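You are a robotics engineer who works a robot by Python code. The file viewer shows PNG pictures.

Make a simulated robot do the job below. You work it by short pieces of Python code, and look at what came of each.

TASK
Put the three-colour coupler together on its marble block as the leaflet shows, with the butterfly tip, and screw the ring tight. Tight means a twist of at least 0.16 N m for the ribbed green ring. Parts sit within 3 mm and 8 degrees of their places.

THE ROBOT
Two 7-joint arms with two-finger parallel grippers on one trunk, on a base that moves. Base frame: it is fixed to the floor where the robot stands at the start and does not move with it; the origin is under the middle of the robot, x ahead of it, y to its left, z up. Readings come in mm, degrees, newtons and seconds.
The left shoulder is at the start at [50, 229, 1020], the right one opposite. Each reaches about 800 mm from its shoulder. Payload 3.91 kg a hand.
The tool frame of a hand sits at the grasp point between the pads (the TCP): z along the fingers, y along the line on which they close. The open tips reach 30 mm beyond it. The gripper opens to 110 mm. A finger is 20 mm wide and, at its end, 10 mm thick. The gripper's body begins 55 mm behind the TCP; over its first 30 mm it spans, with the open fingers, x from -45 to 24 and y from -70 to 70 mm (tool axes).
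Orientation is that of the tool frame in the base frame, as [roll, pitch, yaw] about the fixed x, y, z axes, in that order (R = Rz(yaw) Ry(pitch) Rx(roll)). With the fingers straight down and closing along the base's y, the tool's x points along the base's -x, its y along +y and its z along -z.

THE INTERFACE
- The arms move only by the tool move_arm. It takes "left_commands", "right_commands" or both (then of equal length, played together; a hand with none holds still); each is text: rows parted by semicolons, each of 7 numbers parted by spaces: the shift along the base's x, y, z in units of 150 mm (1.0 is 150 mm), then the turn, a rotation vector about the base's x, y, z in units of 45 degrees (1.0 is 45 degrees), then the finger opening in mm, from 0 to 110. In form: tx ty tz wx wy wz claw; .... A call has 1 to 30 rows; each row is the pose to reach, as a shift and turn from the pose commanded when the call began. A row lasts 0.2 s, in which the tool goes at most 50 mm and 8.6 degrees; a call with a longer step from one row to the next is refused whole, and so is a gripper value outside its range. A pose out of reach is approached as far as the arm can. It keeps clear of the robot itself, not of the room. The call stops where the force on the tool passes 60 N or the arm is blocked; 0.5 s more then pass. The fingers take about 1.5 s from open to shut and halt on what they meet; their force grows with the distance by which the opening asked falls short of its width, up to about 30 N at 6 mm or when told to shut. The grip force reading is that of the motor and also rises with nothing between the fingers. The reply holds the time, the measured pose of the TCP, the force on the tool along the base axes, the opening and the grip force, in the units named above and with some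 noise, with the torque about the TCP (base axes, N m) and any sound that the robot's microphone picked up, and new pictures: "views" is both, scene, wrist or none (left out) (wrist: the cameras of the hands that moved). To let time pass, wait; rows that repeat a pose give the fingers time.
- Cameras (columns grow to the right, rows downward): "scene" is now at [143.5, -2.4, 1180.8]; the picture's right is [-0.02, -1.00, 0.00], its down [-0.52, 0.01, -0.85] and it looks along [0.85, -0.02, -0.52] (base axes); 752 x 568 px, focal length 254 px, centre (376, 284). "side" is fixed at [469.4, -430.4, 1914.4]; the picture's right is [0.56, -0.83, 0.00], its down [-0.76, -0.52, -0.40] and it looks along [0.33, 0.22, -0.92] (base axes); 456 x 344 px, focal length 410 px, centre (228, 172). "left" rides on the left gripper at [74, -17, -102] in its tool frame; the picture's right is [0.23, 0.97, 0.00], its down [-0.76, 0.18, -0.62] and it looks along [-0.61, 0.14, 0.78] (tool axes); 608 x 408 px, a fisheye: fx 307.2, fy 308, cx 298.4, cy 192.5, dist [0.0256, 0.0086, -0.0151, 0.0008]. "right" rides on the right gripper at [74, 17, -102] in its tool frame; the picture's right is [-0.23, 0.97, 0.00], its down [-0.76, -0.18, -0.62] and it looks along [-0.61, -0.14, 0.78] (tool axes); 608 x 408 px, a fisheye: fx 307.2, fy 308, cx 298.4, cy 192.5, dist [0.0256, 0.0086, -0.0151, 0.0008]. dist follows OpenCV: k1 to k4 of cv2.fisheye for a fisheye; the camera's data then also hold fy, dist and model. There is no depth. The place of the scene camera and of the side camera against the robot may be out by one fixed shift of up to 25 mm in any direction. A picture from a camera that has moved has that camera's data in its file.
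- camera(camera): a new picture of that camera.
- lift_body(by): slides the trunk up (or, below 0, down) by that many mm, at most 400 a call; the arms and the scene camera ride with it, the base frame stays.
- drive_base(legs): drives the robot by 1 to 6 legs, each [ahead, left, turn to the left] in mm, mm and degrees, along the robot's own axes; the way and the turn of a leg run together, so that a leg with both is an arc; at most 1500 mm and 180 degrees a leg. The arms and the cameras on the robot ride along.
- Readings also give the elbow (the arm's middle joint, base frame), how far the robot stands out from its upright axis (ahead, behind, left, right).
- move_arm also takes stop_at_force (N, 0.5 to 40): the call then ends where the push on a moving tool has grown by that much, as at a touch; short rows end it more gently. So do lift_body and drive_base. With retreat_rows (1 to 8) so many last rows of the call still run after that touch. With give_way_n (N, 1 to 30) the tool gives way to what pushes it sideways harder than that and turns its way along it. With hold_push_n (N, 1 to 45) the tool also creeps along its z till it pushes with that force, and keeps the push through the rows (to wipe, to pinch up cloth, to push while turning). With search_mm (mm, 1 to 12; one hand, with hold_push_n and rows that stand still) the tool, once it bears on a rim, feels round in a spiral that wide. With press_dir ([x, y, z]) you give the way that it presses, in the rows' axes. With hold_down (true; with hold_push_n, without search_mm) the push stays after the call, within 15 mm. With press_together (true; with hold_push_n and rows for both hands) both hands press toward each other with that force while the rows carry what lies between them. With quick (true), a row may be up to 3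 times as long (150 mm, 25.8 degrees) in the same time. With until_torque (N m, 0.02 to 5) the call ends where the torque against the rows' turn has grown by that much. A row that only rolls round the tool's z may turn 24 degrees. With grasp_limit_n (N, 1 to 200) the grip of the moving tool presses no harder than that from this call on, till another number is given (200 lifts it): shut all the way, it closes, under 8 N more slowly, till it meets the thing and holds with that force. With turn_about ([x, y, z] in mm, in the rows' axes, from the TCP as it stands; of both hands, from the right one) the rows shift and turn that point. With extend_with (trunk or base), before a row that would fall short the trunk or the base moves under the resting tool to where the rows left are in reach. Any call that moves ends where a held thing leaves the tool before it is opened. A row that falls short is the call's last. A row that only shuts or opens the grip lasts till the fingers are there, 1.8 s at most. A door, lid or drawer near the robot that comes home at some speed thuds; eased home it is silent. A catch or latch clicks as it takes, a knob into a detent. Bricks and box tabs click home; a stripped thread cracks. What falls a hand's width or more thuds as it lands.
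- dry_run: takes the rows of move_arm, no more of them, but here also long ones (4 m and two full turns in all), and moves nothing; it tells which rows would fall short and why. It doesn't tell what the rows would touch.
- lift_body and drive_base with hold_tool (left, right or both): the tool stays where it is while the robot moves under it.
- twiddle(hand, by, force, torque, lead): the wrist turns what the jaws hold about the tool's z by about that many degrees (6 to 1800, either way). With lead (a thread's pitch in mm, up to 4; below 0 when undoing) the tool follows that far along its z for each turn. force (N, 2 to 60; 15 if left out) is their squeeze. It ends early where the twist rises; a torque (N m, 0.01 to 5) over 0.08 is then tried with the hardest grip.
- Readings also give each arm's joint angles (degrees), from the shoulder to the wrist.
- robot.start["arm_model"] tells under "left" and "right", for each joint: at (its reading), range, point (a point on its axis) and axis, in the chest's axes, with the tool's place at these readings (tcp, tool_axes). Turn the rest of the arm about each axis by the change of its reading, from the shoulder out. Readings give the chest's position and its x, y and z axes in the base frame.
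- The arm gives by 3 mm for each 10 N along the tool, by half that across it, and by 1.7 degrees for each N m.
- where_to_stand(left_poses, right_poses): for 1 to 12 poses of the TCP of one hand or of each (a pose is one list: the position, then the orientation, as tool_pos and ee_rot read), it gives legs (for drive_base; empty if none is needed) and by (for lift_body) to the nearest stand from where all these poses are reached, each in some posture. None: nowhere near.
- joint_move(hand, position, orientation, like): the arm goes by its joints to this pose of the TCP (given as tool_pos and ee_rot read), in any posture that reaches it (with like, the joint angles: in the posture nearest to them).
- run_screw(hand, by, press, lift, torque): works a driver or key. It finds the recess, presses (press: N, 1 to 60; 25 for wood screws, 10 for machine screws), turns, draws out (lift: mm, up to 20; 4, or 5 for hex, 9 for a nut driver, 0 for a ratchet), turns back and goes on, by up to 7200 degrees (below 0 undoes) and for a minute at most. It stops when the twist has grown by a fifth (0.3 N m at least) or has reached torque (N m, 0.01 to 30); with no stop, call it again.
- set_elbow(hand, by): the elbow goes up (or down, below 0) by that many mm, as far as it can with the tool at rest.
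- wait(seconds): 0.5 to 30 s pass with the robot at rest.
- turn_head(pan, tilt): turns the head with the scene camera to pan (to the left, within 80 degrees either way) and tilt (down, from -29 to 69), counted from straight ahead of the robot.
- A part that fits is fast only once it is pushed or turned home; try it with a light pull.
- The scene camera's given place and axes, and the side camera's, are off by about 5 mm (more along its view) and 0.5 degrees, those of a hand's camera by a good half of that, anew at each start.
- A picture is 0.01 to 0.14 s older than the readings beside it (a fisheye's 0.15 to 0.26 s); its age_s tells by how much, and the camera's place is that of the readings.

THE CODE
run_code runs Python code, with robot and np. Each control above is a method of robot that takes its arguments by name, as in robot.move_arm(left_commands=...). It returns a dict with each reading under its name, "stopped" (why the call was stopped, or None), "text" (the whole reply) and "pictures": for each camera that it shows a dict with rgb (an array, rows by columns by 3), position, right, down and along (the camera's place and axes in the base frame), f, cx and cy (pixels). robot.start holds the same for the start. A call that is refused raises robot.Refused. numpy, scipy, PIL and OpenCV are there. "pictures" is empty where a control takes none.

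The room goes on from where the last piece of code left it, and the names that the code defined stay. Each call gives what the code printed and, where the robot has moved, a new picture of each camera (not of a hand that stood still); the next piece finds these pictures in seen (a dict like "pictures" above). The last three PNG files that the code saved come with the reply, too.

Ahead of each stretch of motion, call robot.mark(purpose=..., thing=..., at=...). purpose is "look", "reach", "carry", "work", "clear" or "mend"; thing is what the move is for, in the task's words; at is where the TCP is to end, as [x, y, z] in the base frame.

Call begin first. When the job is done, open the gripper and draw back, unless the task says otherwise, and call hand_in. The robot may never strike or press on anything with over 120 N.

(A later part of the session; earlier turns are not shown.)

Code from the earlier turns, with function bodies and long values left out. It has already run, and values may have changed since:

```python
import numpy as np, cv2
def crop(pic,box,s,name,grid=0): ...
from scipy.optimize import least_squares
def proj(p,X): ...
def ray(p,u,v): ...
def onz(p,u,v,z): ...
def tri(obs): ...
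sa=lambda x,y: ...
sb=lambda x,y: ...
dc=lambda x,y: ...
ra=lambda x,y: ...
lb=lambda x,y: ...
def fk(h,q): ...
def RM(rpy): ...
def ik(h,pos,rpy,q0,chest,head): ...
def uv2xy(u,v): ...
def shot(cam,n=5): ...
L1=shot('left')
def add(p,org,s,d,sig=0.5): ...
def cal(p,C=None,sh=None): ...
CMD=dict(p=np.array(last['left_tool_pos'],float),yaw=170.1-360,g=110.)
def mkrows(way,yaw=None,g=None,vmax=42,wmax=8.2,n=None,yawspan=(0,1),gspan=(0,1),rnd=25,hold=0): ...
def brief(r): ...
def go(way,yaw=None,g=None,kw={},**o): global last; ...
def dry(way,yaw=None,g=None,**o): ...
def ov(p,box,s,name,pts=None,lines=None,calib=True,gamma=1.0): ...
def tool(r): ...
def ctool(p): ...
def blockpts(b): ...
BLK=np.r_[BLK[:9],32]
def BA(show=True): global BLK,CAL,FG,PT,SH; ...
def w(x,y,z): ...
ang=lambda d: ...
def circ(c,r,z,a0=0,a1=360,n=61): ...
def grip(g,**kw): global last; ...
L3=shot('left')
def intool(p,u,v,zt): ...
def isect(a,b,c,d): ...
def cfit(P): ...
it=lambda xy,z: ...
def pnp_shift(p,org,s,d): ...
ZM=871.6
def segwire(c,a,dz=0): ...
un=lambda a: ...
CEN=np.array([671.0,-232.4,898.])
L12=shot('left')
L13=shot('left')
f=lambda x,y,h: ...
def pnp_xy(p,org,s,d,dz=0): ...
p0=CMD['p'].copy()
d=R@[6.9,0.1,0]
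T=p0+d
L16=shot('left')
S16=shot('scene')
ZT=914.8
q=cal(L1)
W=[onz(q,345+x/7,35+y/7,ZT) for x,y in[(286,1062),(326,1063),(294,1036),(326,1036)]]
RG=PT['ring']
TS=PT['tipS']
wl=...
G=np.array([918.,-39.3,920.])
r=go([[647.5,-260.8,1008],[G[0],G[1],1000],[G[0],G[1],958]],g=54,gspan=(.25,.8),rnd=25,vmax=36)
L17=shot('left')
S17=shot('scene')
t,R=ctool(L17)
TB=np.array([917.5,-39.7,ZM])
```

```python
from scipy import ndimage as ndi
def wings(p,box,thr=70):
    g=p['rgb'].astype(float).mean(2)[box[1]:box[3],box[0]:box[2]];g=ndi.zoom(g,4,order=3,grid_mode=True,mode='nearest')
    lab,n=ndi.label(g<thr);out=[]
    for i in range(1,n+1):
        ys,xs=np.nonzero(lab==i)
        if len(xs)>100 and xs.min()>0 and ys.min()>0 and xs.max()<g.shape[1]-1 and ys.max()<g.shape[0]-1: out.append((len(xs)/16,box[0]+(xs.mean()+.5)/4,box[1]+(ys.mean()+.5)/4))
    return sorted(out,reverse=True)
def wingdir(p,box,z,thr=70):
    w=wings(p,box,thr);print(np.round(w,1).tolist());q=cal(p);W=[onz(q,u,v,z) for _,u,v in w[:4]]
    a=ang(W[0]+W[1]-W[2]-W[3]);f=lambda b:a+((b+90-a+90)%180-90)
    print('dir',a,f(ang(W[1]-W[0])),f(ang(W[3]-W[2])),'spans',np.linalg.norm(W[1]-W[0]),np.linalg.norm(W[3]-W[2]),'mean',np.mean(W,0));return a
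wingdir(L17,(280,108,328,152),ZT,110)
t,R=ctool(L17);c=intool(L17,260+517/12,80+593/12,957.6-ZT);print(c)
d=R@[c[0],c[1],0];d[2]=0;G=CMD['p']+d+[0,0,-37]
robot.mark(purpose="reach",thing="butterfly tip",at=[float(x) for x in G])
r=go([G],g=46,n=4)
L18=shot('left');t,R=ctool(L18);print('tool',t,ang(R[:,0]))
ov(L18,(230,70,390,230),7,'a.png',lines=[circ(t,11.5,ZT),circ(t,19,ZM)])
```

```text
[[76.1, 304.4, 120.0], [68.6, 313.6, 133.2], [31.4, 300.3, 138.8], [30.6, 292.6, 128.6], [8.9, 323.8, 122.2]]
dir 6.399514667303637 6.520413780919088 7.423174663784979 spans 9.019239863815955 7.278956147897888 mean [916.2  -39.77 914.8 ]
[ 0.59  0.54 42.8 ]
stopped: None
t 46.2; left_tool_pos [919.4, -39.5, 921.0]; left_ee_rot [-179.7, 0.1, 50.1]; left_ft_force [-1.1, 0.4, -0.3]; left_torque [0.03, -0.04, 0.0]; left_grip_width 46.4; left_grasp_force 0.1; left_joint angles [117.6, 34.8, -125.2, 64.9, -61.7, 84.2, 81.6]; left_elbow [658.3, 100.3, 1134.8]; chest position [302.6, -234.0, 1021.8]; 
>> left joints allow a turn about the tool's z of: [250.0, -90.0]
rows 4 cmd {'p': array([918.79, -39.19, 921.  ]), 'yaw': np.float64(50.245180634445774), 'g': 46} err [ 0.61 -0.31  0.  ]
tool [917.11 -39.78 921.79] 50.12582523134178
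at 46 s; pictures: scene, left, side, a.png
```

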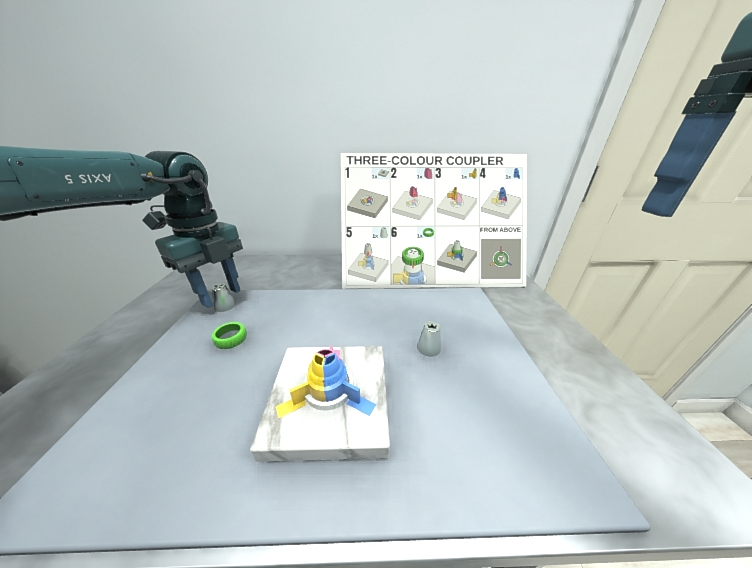

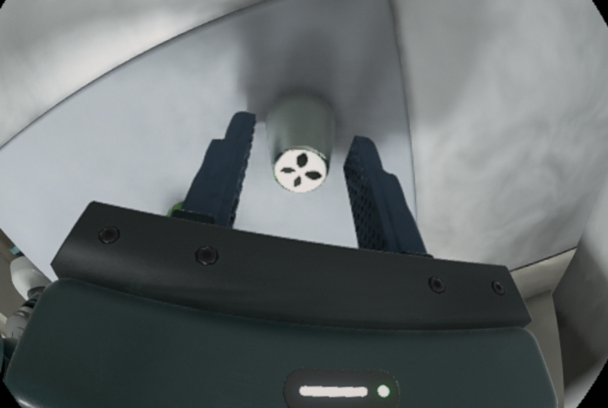

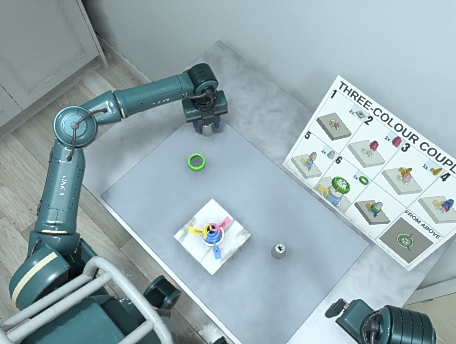

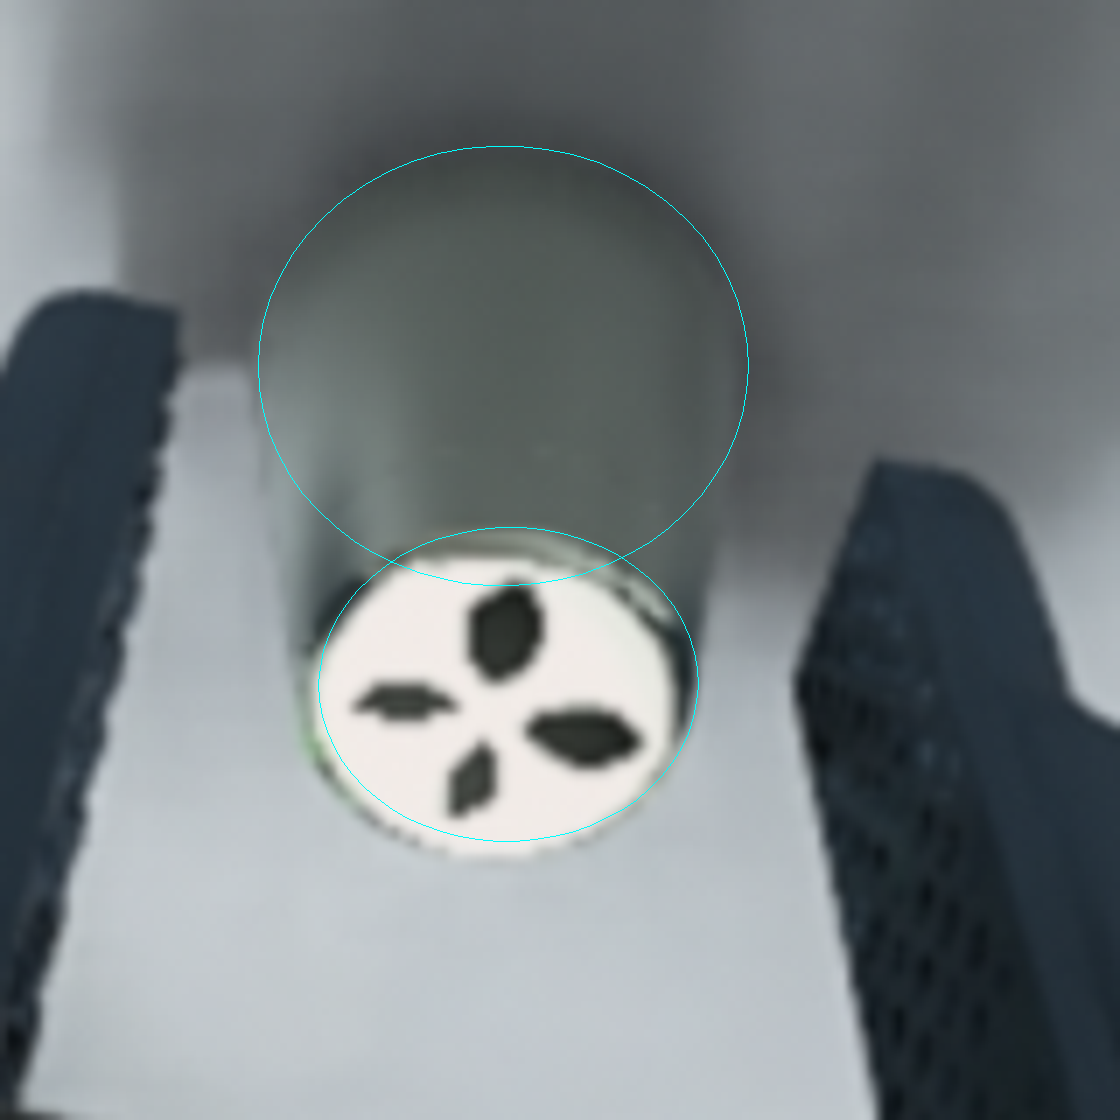

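```python
r=grip(0,grasp_limit_n=14)
L19=shot('left');S19=shot('scene');t,R=ctool(L19);print('tool',t,ang(R[:,0]))
wingdir(L18,(275,149,327,195),ZT,140);a=wingdir(L19,(275,149,327,195),ZT,140)
ov(L19,(230,70,390,230),7,'a.png',lines=[circ(t,11.5,ZT),circ(t,19,ZM)])
ov(S19,(185,260,255,320),14,'b.png')
```

```text
stopped: None
t 47.6; left_tool_pos [919.4, -39.5, 921.0]; left_ee_rot [-179.7, 0.1, 50.1]; left_ft_force [-0.9, -0.2, 1.1]; left_torque [0.03, -0.01, 0.02]; left_grip_width 29.9; left_grasp_force 14.5; left_joint angles [117.6, 34.8, -125.2, 64.9, -61.7, 84.2, 81.6]; left_elbow [654.0, 103.6, 1133.2]; chest position [302.6, -234.0, 1021.7]; 
>> left_mean force: [0.08, 0.05, 0.13]
>> right_mean force: [0.11, -0.01, 0.51]
>> left joints allow a turn about the tool's z of: [250.0, -90.0]
tool [917.13 -39.78 921.89] 50.14142761516601
[[119.1, 302.3, 160.3], [103.2, 313.6, 175.3], [52.4, 287.9, 170.3], [48.8, 297.6, 181.7]]
dir 6.424218879592412 5.950602024770514 7.5969702983268474 spans 9.100544885224691 7.297961102194472 mean [915.51 -40.77 914.8 ]
[[124.9, 303.2, 162.4], [106.6, 314.3, 177.4], [51.9, 288.8, 172.0], [49.3, 298.0, 183.8]]
dir 5.630769304792214 5.523139119401694 5.132203104544434 spans 9.16316696454284 7.413341709536334 mean [915.31 -41.91 914.8 ]
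at 48 s; pictures: scene, left, side, a.png, b.png
```

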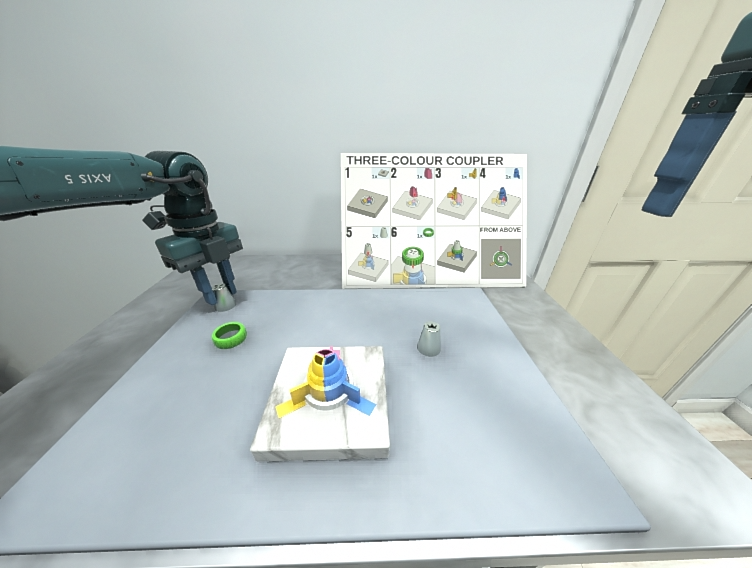

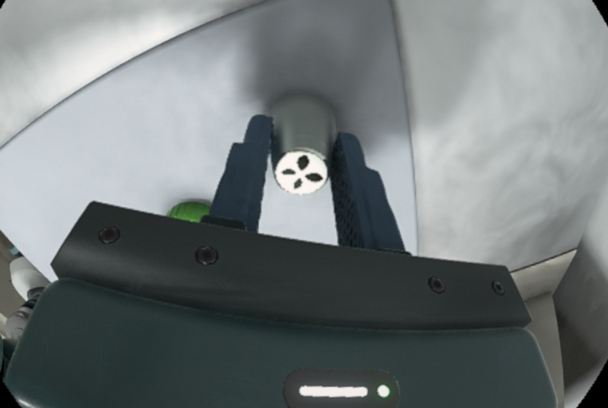

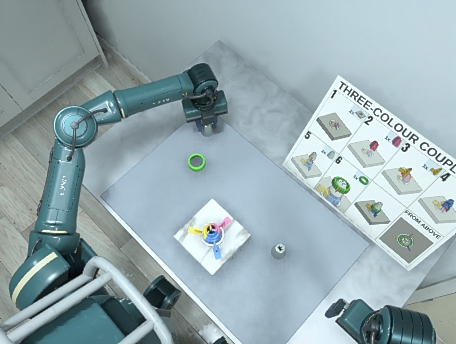

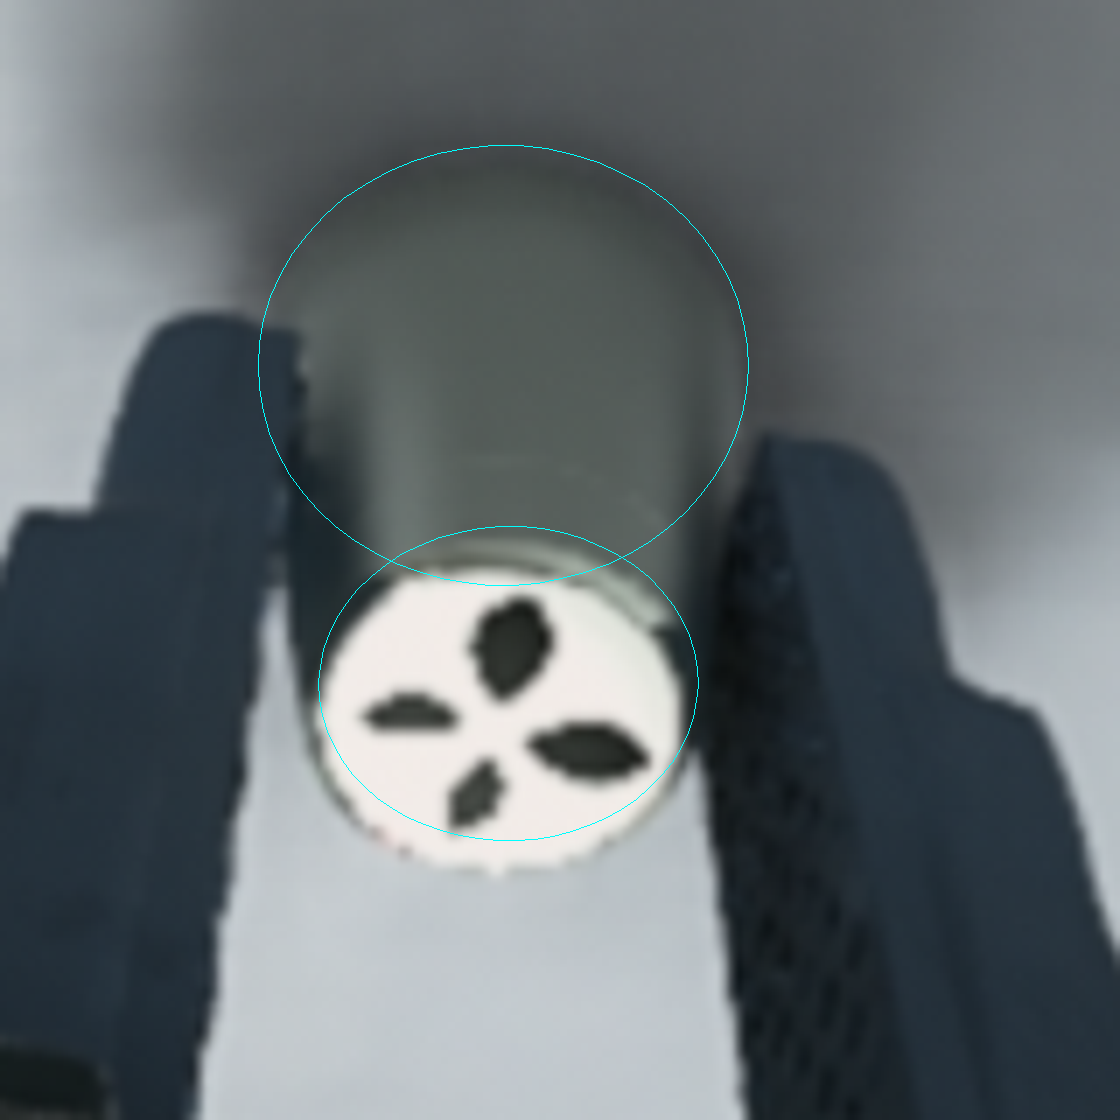

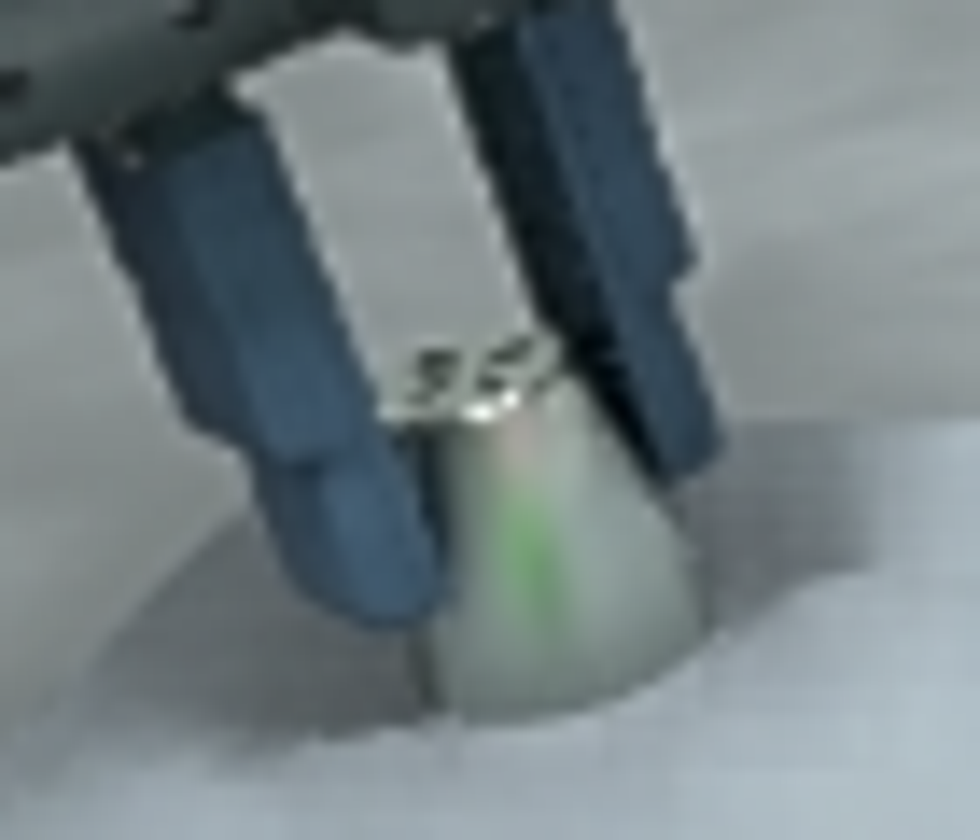

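```python
yw=CMD['yaw']-15.5;G=CEN+1.4*un(yw);p0=CMD['p']
robot.mark(purpose="carry",thing="butterfly tip",at=[float(G[0]),float(G[1]),985.])
r=go([[p0[0],p0[1],1000],[G[0]+25,G[1]+20,1028],[G[0],G[1],1012]],yaw=yw,yawspan=(.2,.9),rnd=40,vmax=34)
L20=shot('left');S20=shot('scene');R20=shot('right');t,R=ctool(L20);print('tool',t,ang(R[:,0]));L20['rd']=r
wingdir(L20,(275,149,327,197),t[2]-6.5,140)
tb=t+R@[-1.4,0,49.5]
wl=[circ(tb,19,tb[2]),circ(tb,11.8,tb[2]+43.2),circ(BLK,12.7,951.4)]
ov(L20,(200,10,420,220),5.5,'a.png',lines=wl,pts=list(blockpts(BLK).values()))
ov(S20,(270,280,380,420),8,'b.png',lines=wl)
ov(R20,(530,0,608,80),12,'c.png',lines=wl)
```

```text
stopped: None
t 50.9; left_tool_pos [672.0, -230.4, 1010.5]; left_ee_rot [179.8, 0.1, 34.9]; left_ft_force [0.3, 0.1, 0.9]; left_torque [0.02, 0.03, -0.02]; left_grip_width 29.9; left_grasp_force 13.7; left_joint angles [137.6, 25.2, -110.4, 106.7, -48.4, 82.1, 115.6]; left_elbow [605.8, 62.4, 1231.1]; chest position [302.6, -234.0, 1021.3]; 
>> left joints allow a turn about the tool's z of: [300.0, -90.0]
rows 15 cmd {'p': array([ 672.15, -231.6 , 1012.  ]), 'yaw': np.float64(34.745180634445774), 'g': 0} err [-0.15  1.2  -1.5 ]
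tool [ 670.38 -232.19 1011.81] 35.093777801834044
[[110.4, 303.2, 162.3], [77.4, 314.0, 177.4], [48.4, 288.5, 172.1], [43.1, 298.0, 183.9]]
dir -9.157109629469813 -10.295895756061567 -9.036971666532251 spans 9.064761311896529 7.451958442699918 mean [ 668.3  -233.46 1005.31]
at 51 s; pictures: scene, left, side, a.png, b.png, c.png
```

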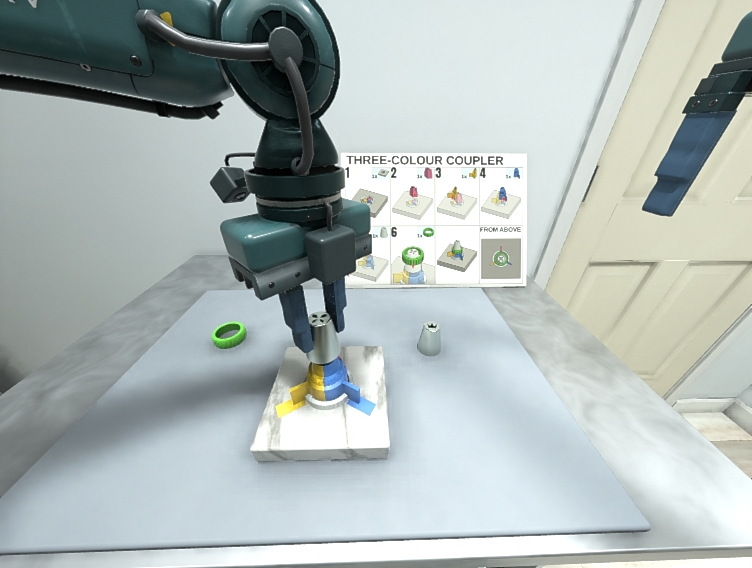

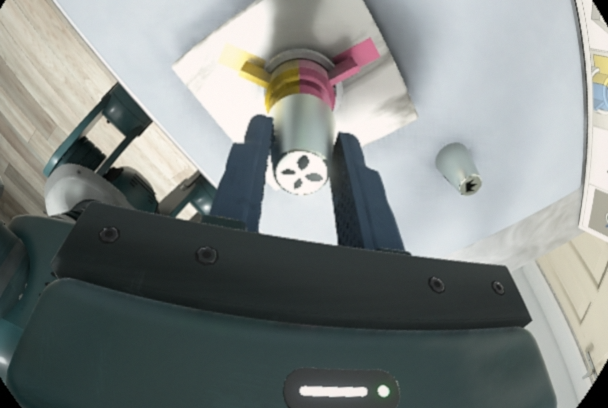

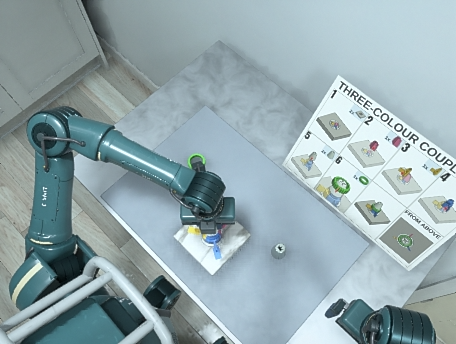

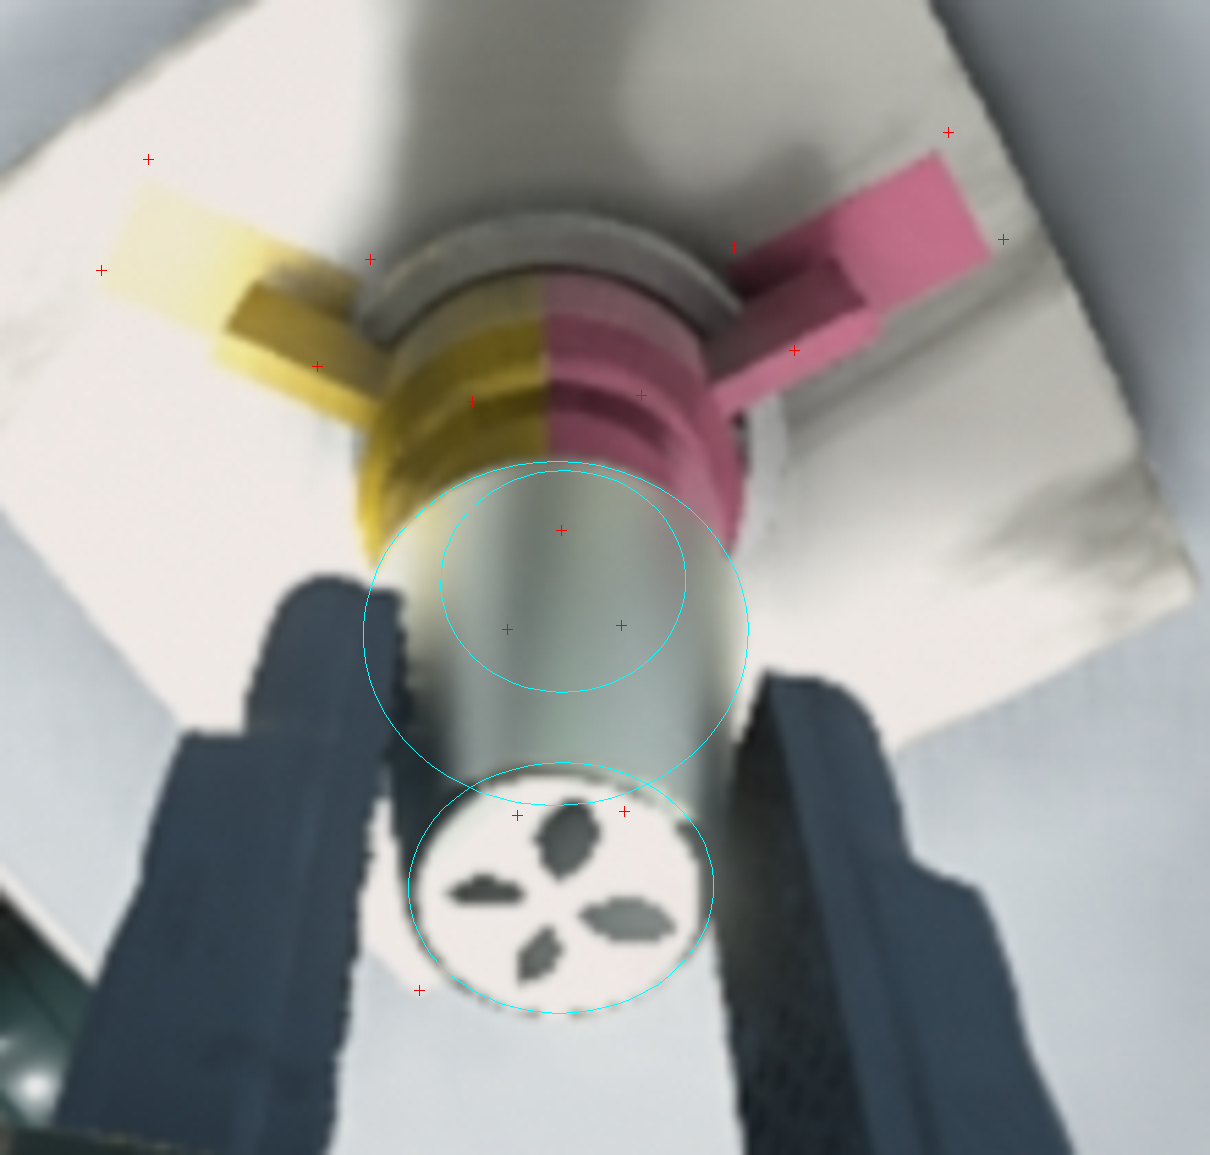

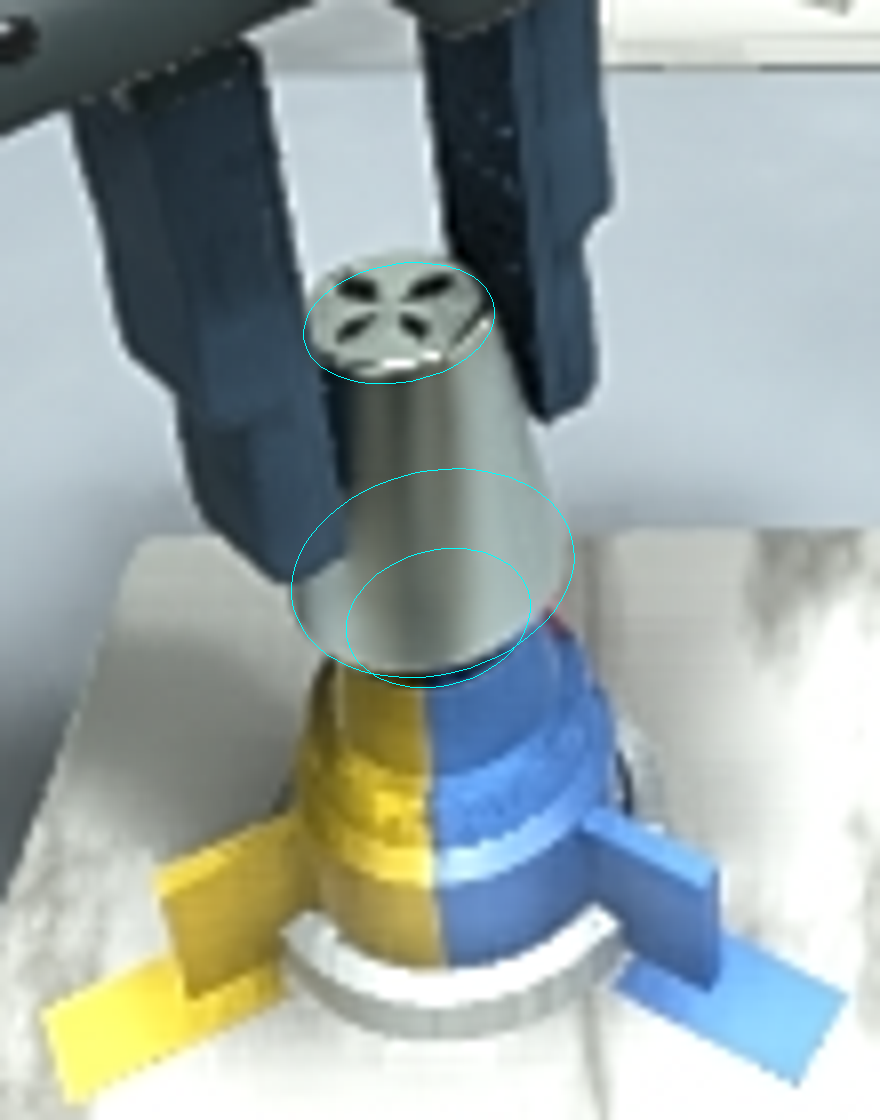

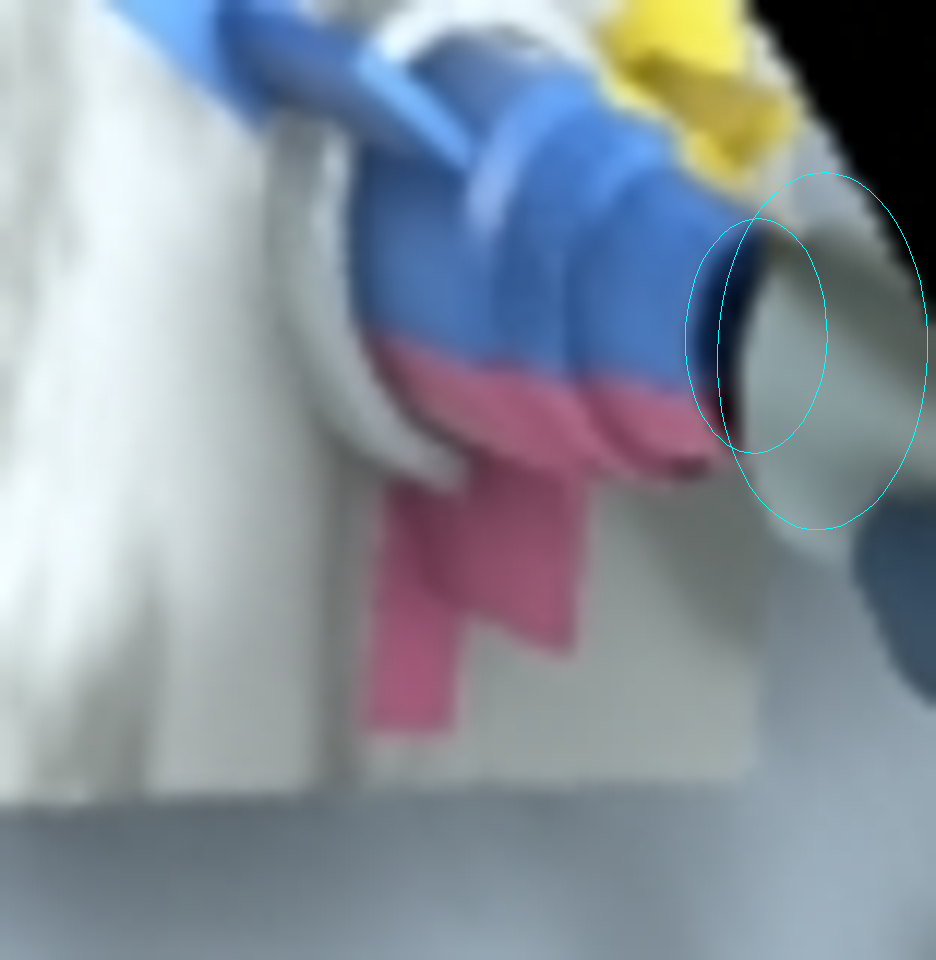

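```python
L20c=pnp_xy(L20,(200,10),5.5,dict(pL=(936,148),pR=(994,256),y2=(145,176),y1=(98,286)))
t,R=ctool(L20c);tb=t+R@[-1.4,0,49.5];d=BLK[:3]-tb;print('tool',t,'tip foot',tb,d);d[2]=0
assert np.linalg.norm(d)<3
T=CMD['p']+d*0.8
robot.mark(purpose="carry",thing="butterfly tip",at=[float(T[0]),float(T[1]),985.])
r=go([T+[0,0,-8],T+[0,0,-32]],vmax=5,rnd=2,kw=dict(stop_at_force=4))
L21=shot('left');S21=shot('scene');R21=shot('right');t,R=ctool(L21);print('tool',t,ang(R[:,0]));L21['rd']=r
wingdir(L21,(275,149,327,200),t[2]-6.5,140)
ov(L21,(200,10,420,220),5.5,'a.png',pts=list(blockpts(BLK).values()))
ov(S21,(270,280,380,420),8,'b.png')
ov(R21,(530,0,608,80),12,'c.png')
```

```text
shift [2.21 1.09 0.61] res [ 0.5  0.1 -0.1 -0.2 -0.3  0.1 -0.2  0.   0.4]
tool [ 672.59 -231.11 1012.42] tip foot [ 671.47 -232.03  962.92] [ -0.73  -0.74 -64.97]
stopped: stopped in row 8 (left hand): the force on the tool changed by as much as was asked; the commanded pose now lies on the row's line, as far along as the tool got
t 53.1; left_tool_pos [670.7, -231.8, 988.1]; left_ee_rot [179.8, 0.1, 34.9]; left_ft_force [-0.8, 0.2, -0.6]; left_torque [-0.05, -0.01, 0.0]; left_grip_width 29.9; left_grasp_force 14.5; left_joint angles [135.8, 25.1, -111.7, 109.3, -50.8, 78.8, 117.1]; left_elbow [613.5, 61.0, 1222.3]; chest position [302.5, -234.0, 1021.2]; 
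>> left joints allow a turn about the tool's z of: [300.0, -90.0]
>> stopped in row 8 (left hand): the force on the tool changed by as much as was asked; the commanded pose now lies on the row's line, as far along as the tool got
rows 9 cmd {'p': array([ 671.56, -232.19,  980.  ]), 'yaw': np.float64(34.745180634445774), 'g': 0} err [-0.86  0.39  8.1 ]
tool [ 669.96 -233.81  987.18] 35.04462525531399
[[105.9, 303.5, 162.5], [75.3, 314.9, 177.7], [45.1, 288.8, 172.6], [40.4, 298.3, 184.4]]
dir -8.722026527339983 -9.420570101905147 -9.187183197113063 spans 9.297879225294853 7.487456148700508 mean [ 667.89 -235.36  980.68]
at 53 s; pictures: scene, left, side, a.png, b.png, c.png
```

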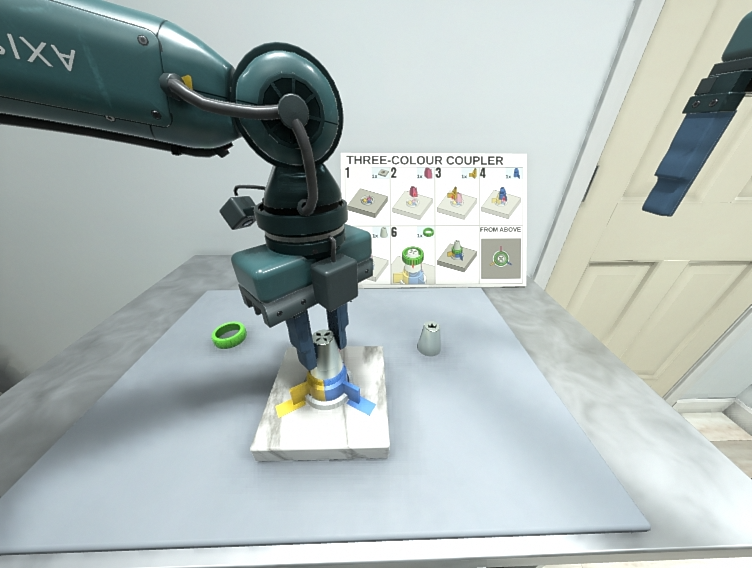

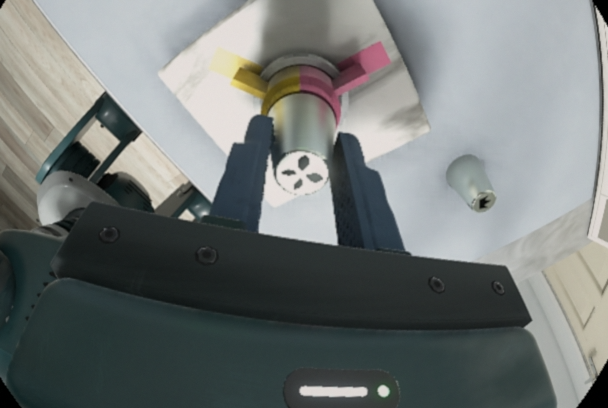

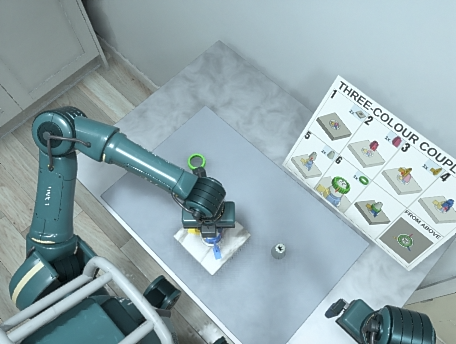

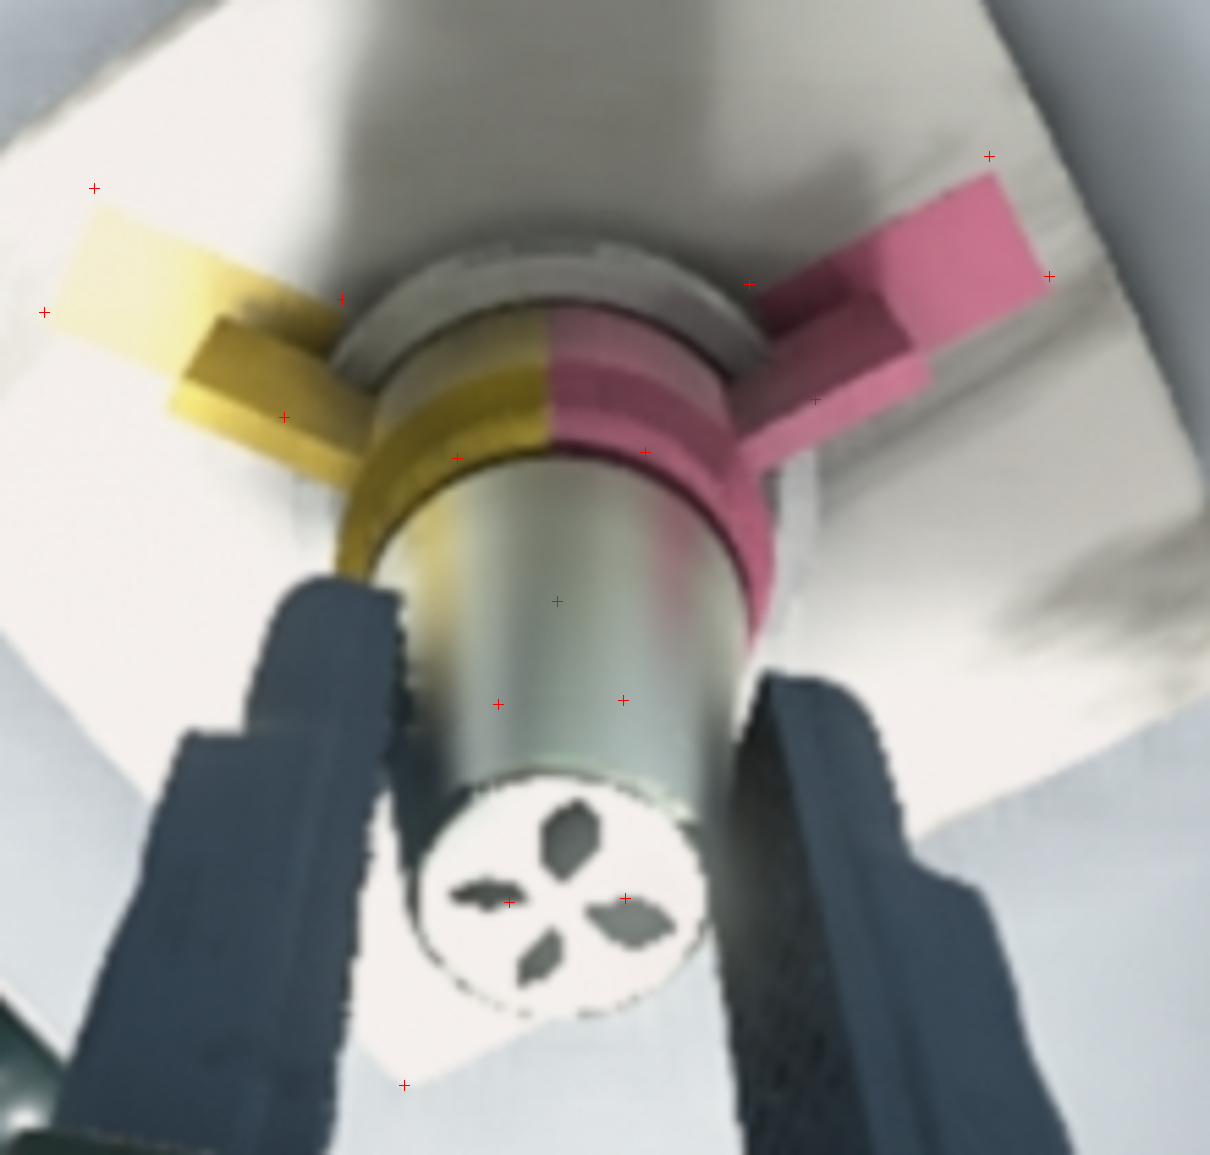

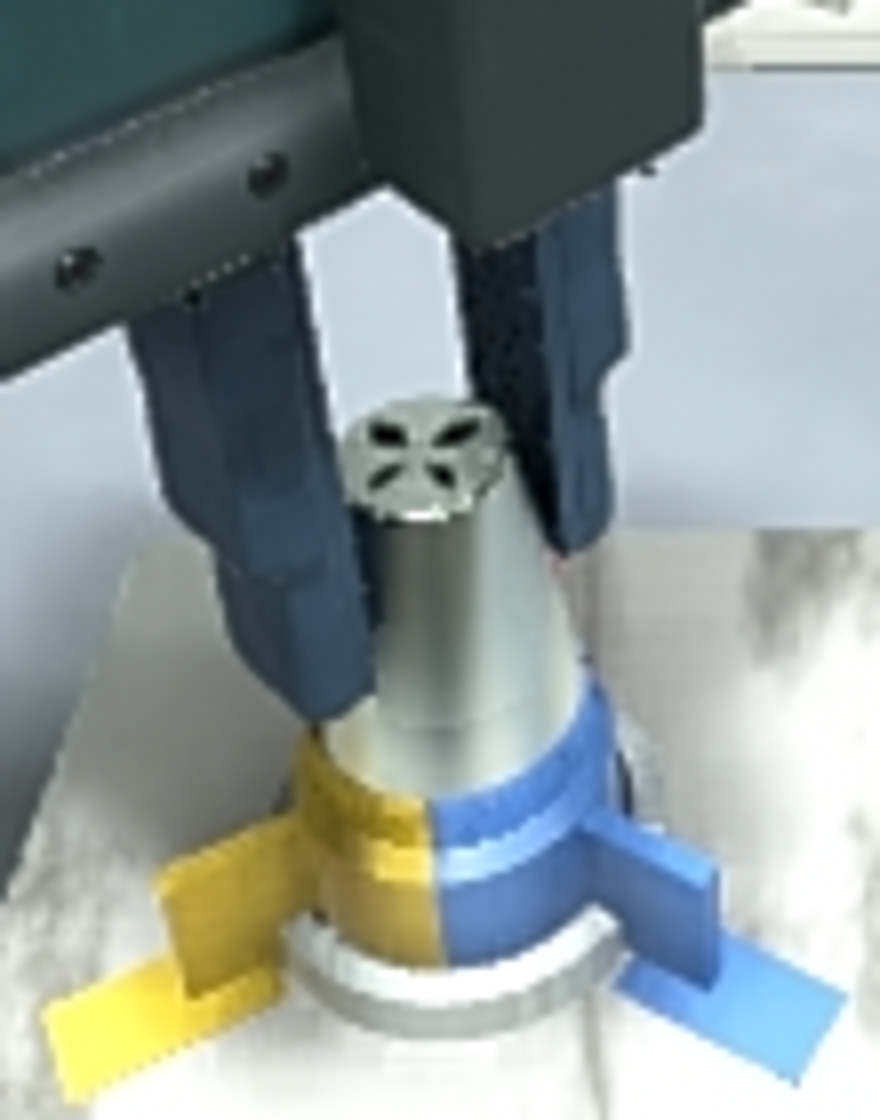

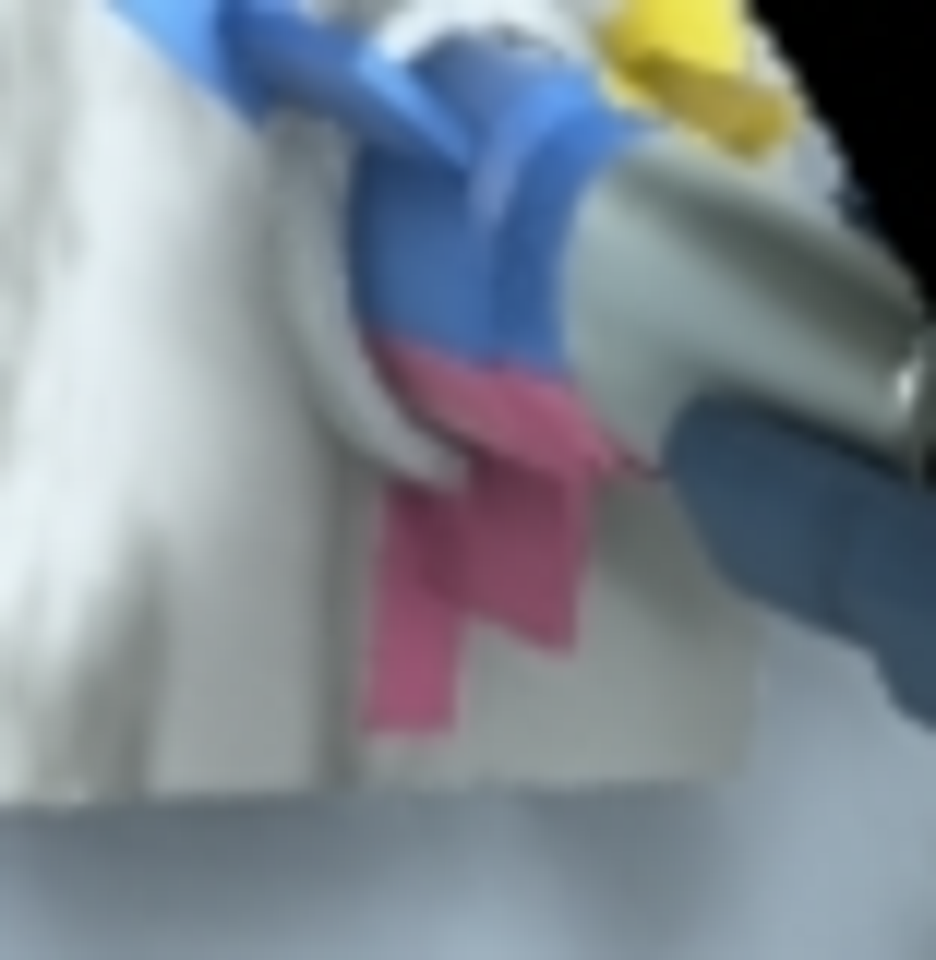

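```python
S20c=pnp_xy(S20,(270,280),8,dict(y2=(40,1015),y1=(68,1106),b1=(849,996),b2=(796,1086),b3=(614,988)))
for n,a,b in(('shoulder out',(545,315),(438,888)),('thread foot',(545,362),(437,857)),('ledge out',(545,380),(432,800)),('ledge in',(545,411),(432,775))):
    f=lambda x:np.r_[proj(cal(L20c),BLK[:3]+x[0]*un(50.25)+[0,0,x[1]])[0,1]-(10+a[1]/5.5),proj(cal(S20c),BLK[:3]+x[0]*un(170.25)+[0,0,x[1]])[0,1]-(280+b[1]/8)]
    print(n,least_squares(f,[20,30]).x)
wl=[circ(BLK,19.5,BLK[2]+40),circ(BLK,23,BLK[2]+26)]
ov(S20c,(290,330,365,415),12,'a.png',lines=wl)
S21c=dict(S21);S21c['position']=S20c['position'];ov(S21c,(290,330,365,415),12,'b.png',lines=wl)
```

```text
shift [-0.3 -0.4 -0.2] res [ 0.2 -0.3  0.2 -0.   0.2 -0.1 -0.1  0.4 -0.6  0.2 -0.1]
shoulder out [23.02 24.73]
thread foot [16.8  22.96]
ledge out [19.72 38.97]
ledge in [16.57 40.12]
at 53 s; pictures: a.png, b.png
```

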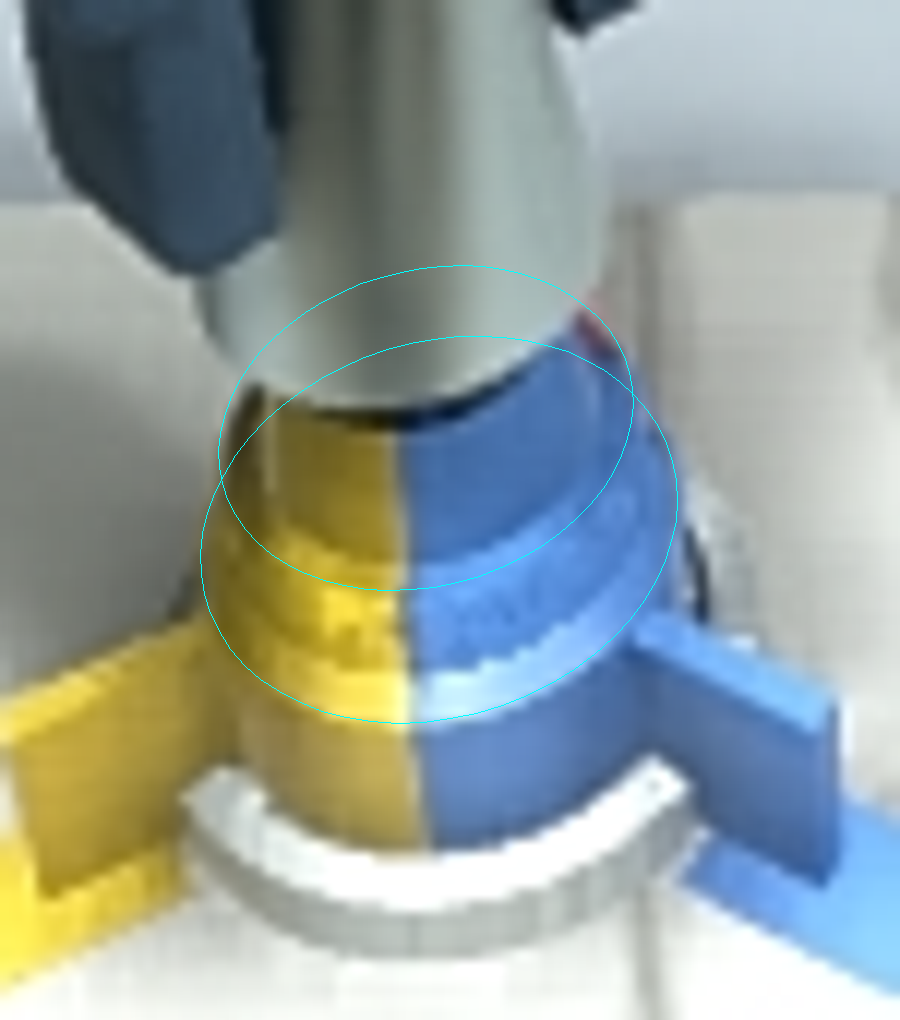

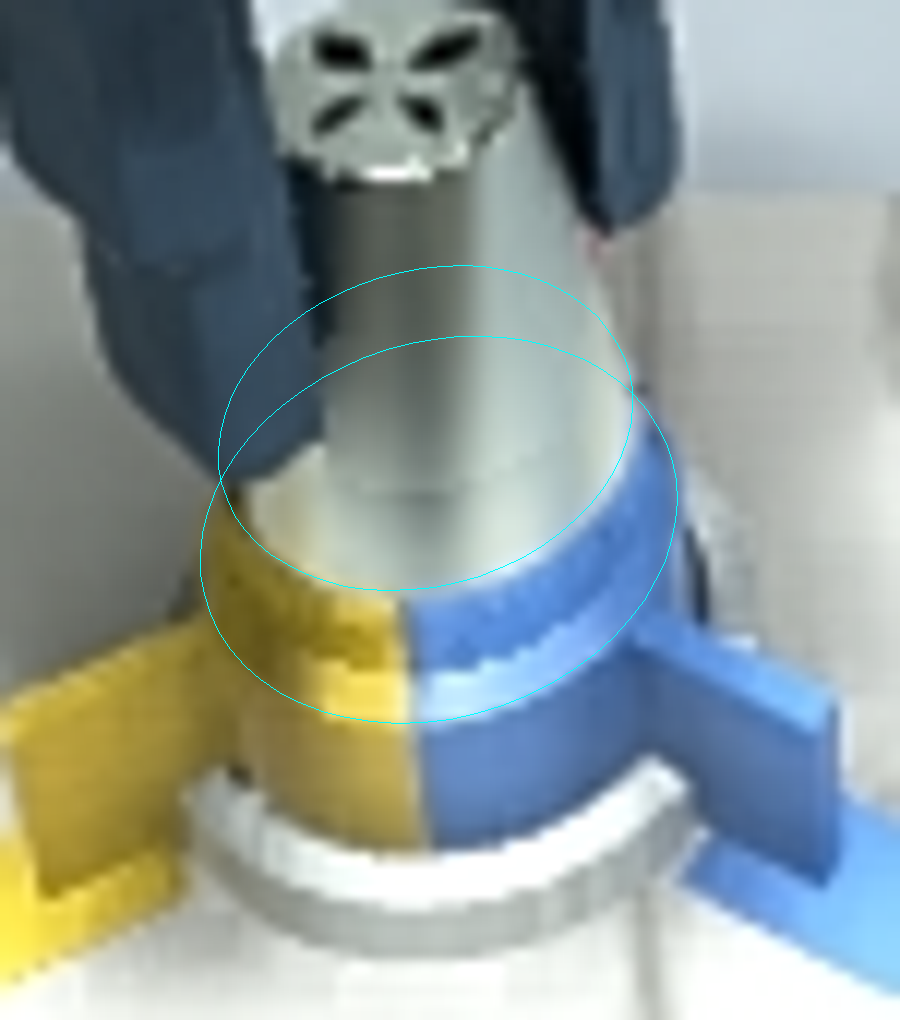

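```python
robot.mark(purpose="clear",thing="butterfly tip",at=[671.5,-232.2,988.])
r=grip(50)
CMD['p']=np.array([671.56,-232.19,987.7])
G=np.array([817.1,-75.3,905.])
robot.mark(purpose="reach",thing="ribbed green ring",at=[float(x) for x in G])
r=go([[671.56,-232.19,1045],[G[0],G[1],1000],[G[0],G[1],936]],yaw=70,yawspan=(.25,.9),g=68,gspan=(.1,.6),rnd=28,vmax=34)
L22=shot('left');S22=shot('scene');t,R=ctool(L22);print('tool',t,ang(R[:,0]));L22['rd']=r
wl=[circ(RG,18.5,ZM+16.5),circ(RG,23,ZM+16.5),circ(RG,24,ZM)]
ov(L22,(220,50,390,190),7,'a.png',lines=wl)
ov(S22,(280,315,380,420),10,'b.png',lines=[circ(BLK,11.8,BLK[2]+83)])
```

```text
stopped: None
t 53.6; left_tool_pos [670.6, -231.8, 988.0]; left_ee_rot [179.8, 0.1, 34.9]; left_ft_force [0.2, -0.6, 0.3]; left_torque [-0.03, -0.01, 0.0]; left_grip_width 49.9; left_grasp_force 0.1; left_joint angles [135.8, 25.1, -111.7, 109.3, -50.8, 78.8, 117.1]; left_elbow [613.5, 61.0, 1222.3]; chest position [302.6, -234.0, 1021.3]; 
>> left_mean force: [0.2, 0.01, 0.29]
>> right_mean force: [0.1, -0.35, -0.01]
>> left joints allow a turn about the tool's z of: [300.0, -90.0]
stopped: None
t 56.6; left_tool_pos [817.3, -76.2, 934.7]; left_ee_rot [-179.8, 0.0, 70.0]; left_ft_force [-0.3, 0.0, -0.1]; left_torque [0.02, 0.01, 0.01]; left_grip_width 68.9; left_grasp_force 0.1; left_joint angles [127.4, 43.3, -123.8, 94.7, -64.0, 82.6, 121.5]; left_elbow [617.2, 146.7, 1157.4]; chest position [302.6, -234.0, 1021.4]; 
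>> left joints allow a turn about the tool's z of: [300.0, -60.0]
rows 13 cmd {'p': array([817.1, -75.3, 936. ]), 'yaw': np.float64(70.0), 'g': 68} err [ 0.2 -0.9 -1.3]
tool [816.9  -78.53 934.46] 70.00975078370715
at 57 s; pictures: scene, left, side, a.png, b.png
```

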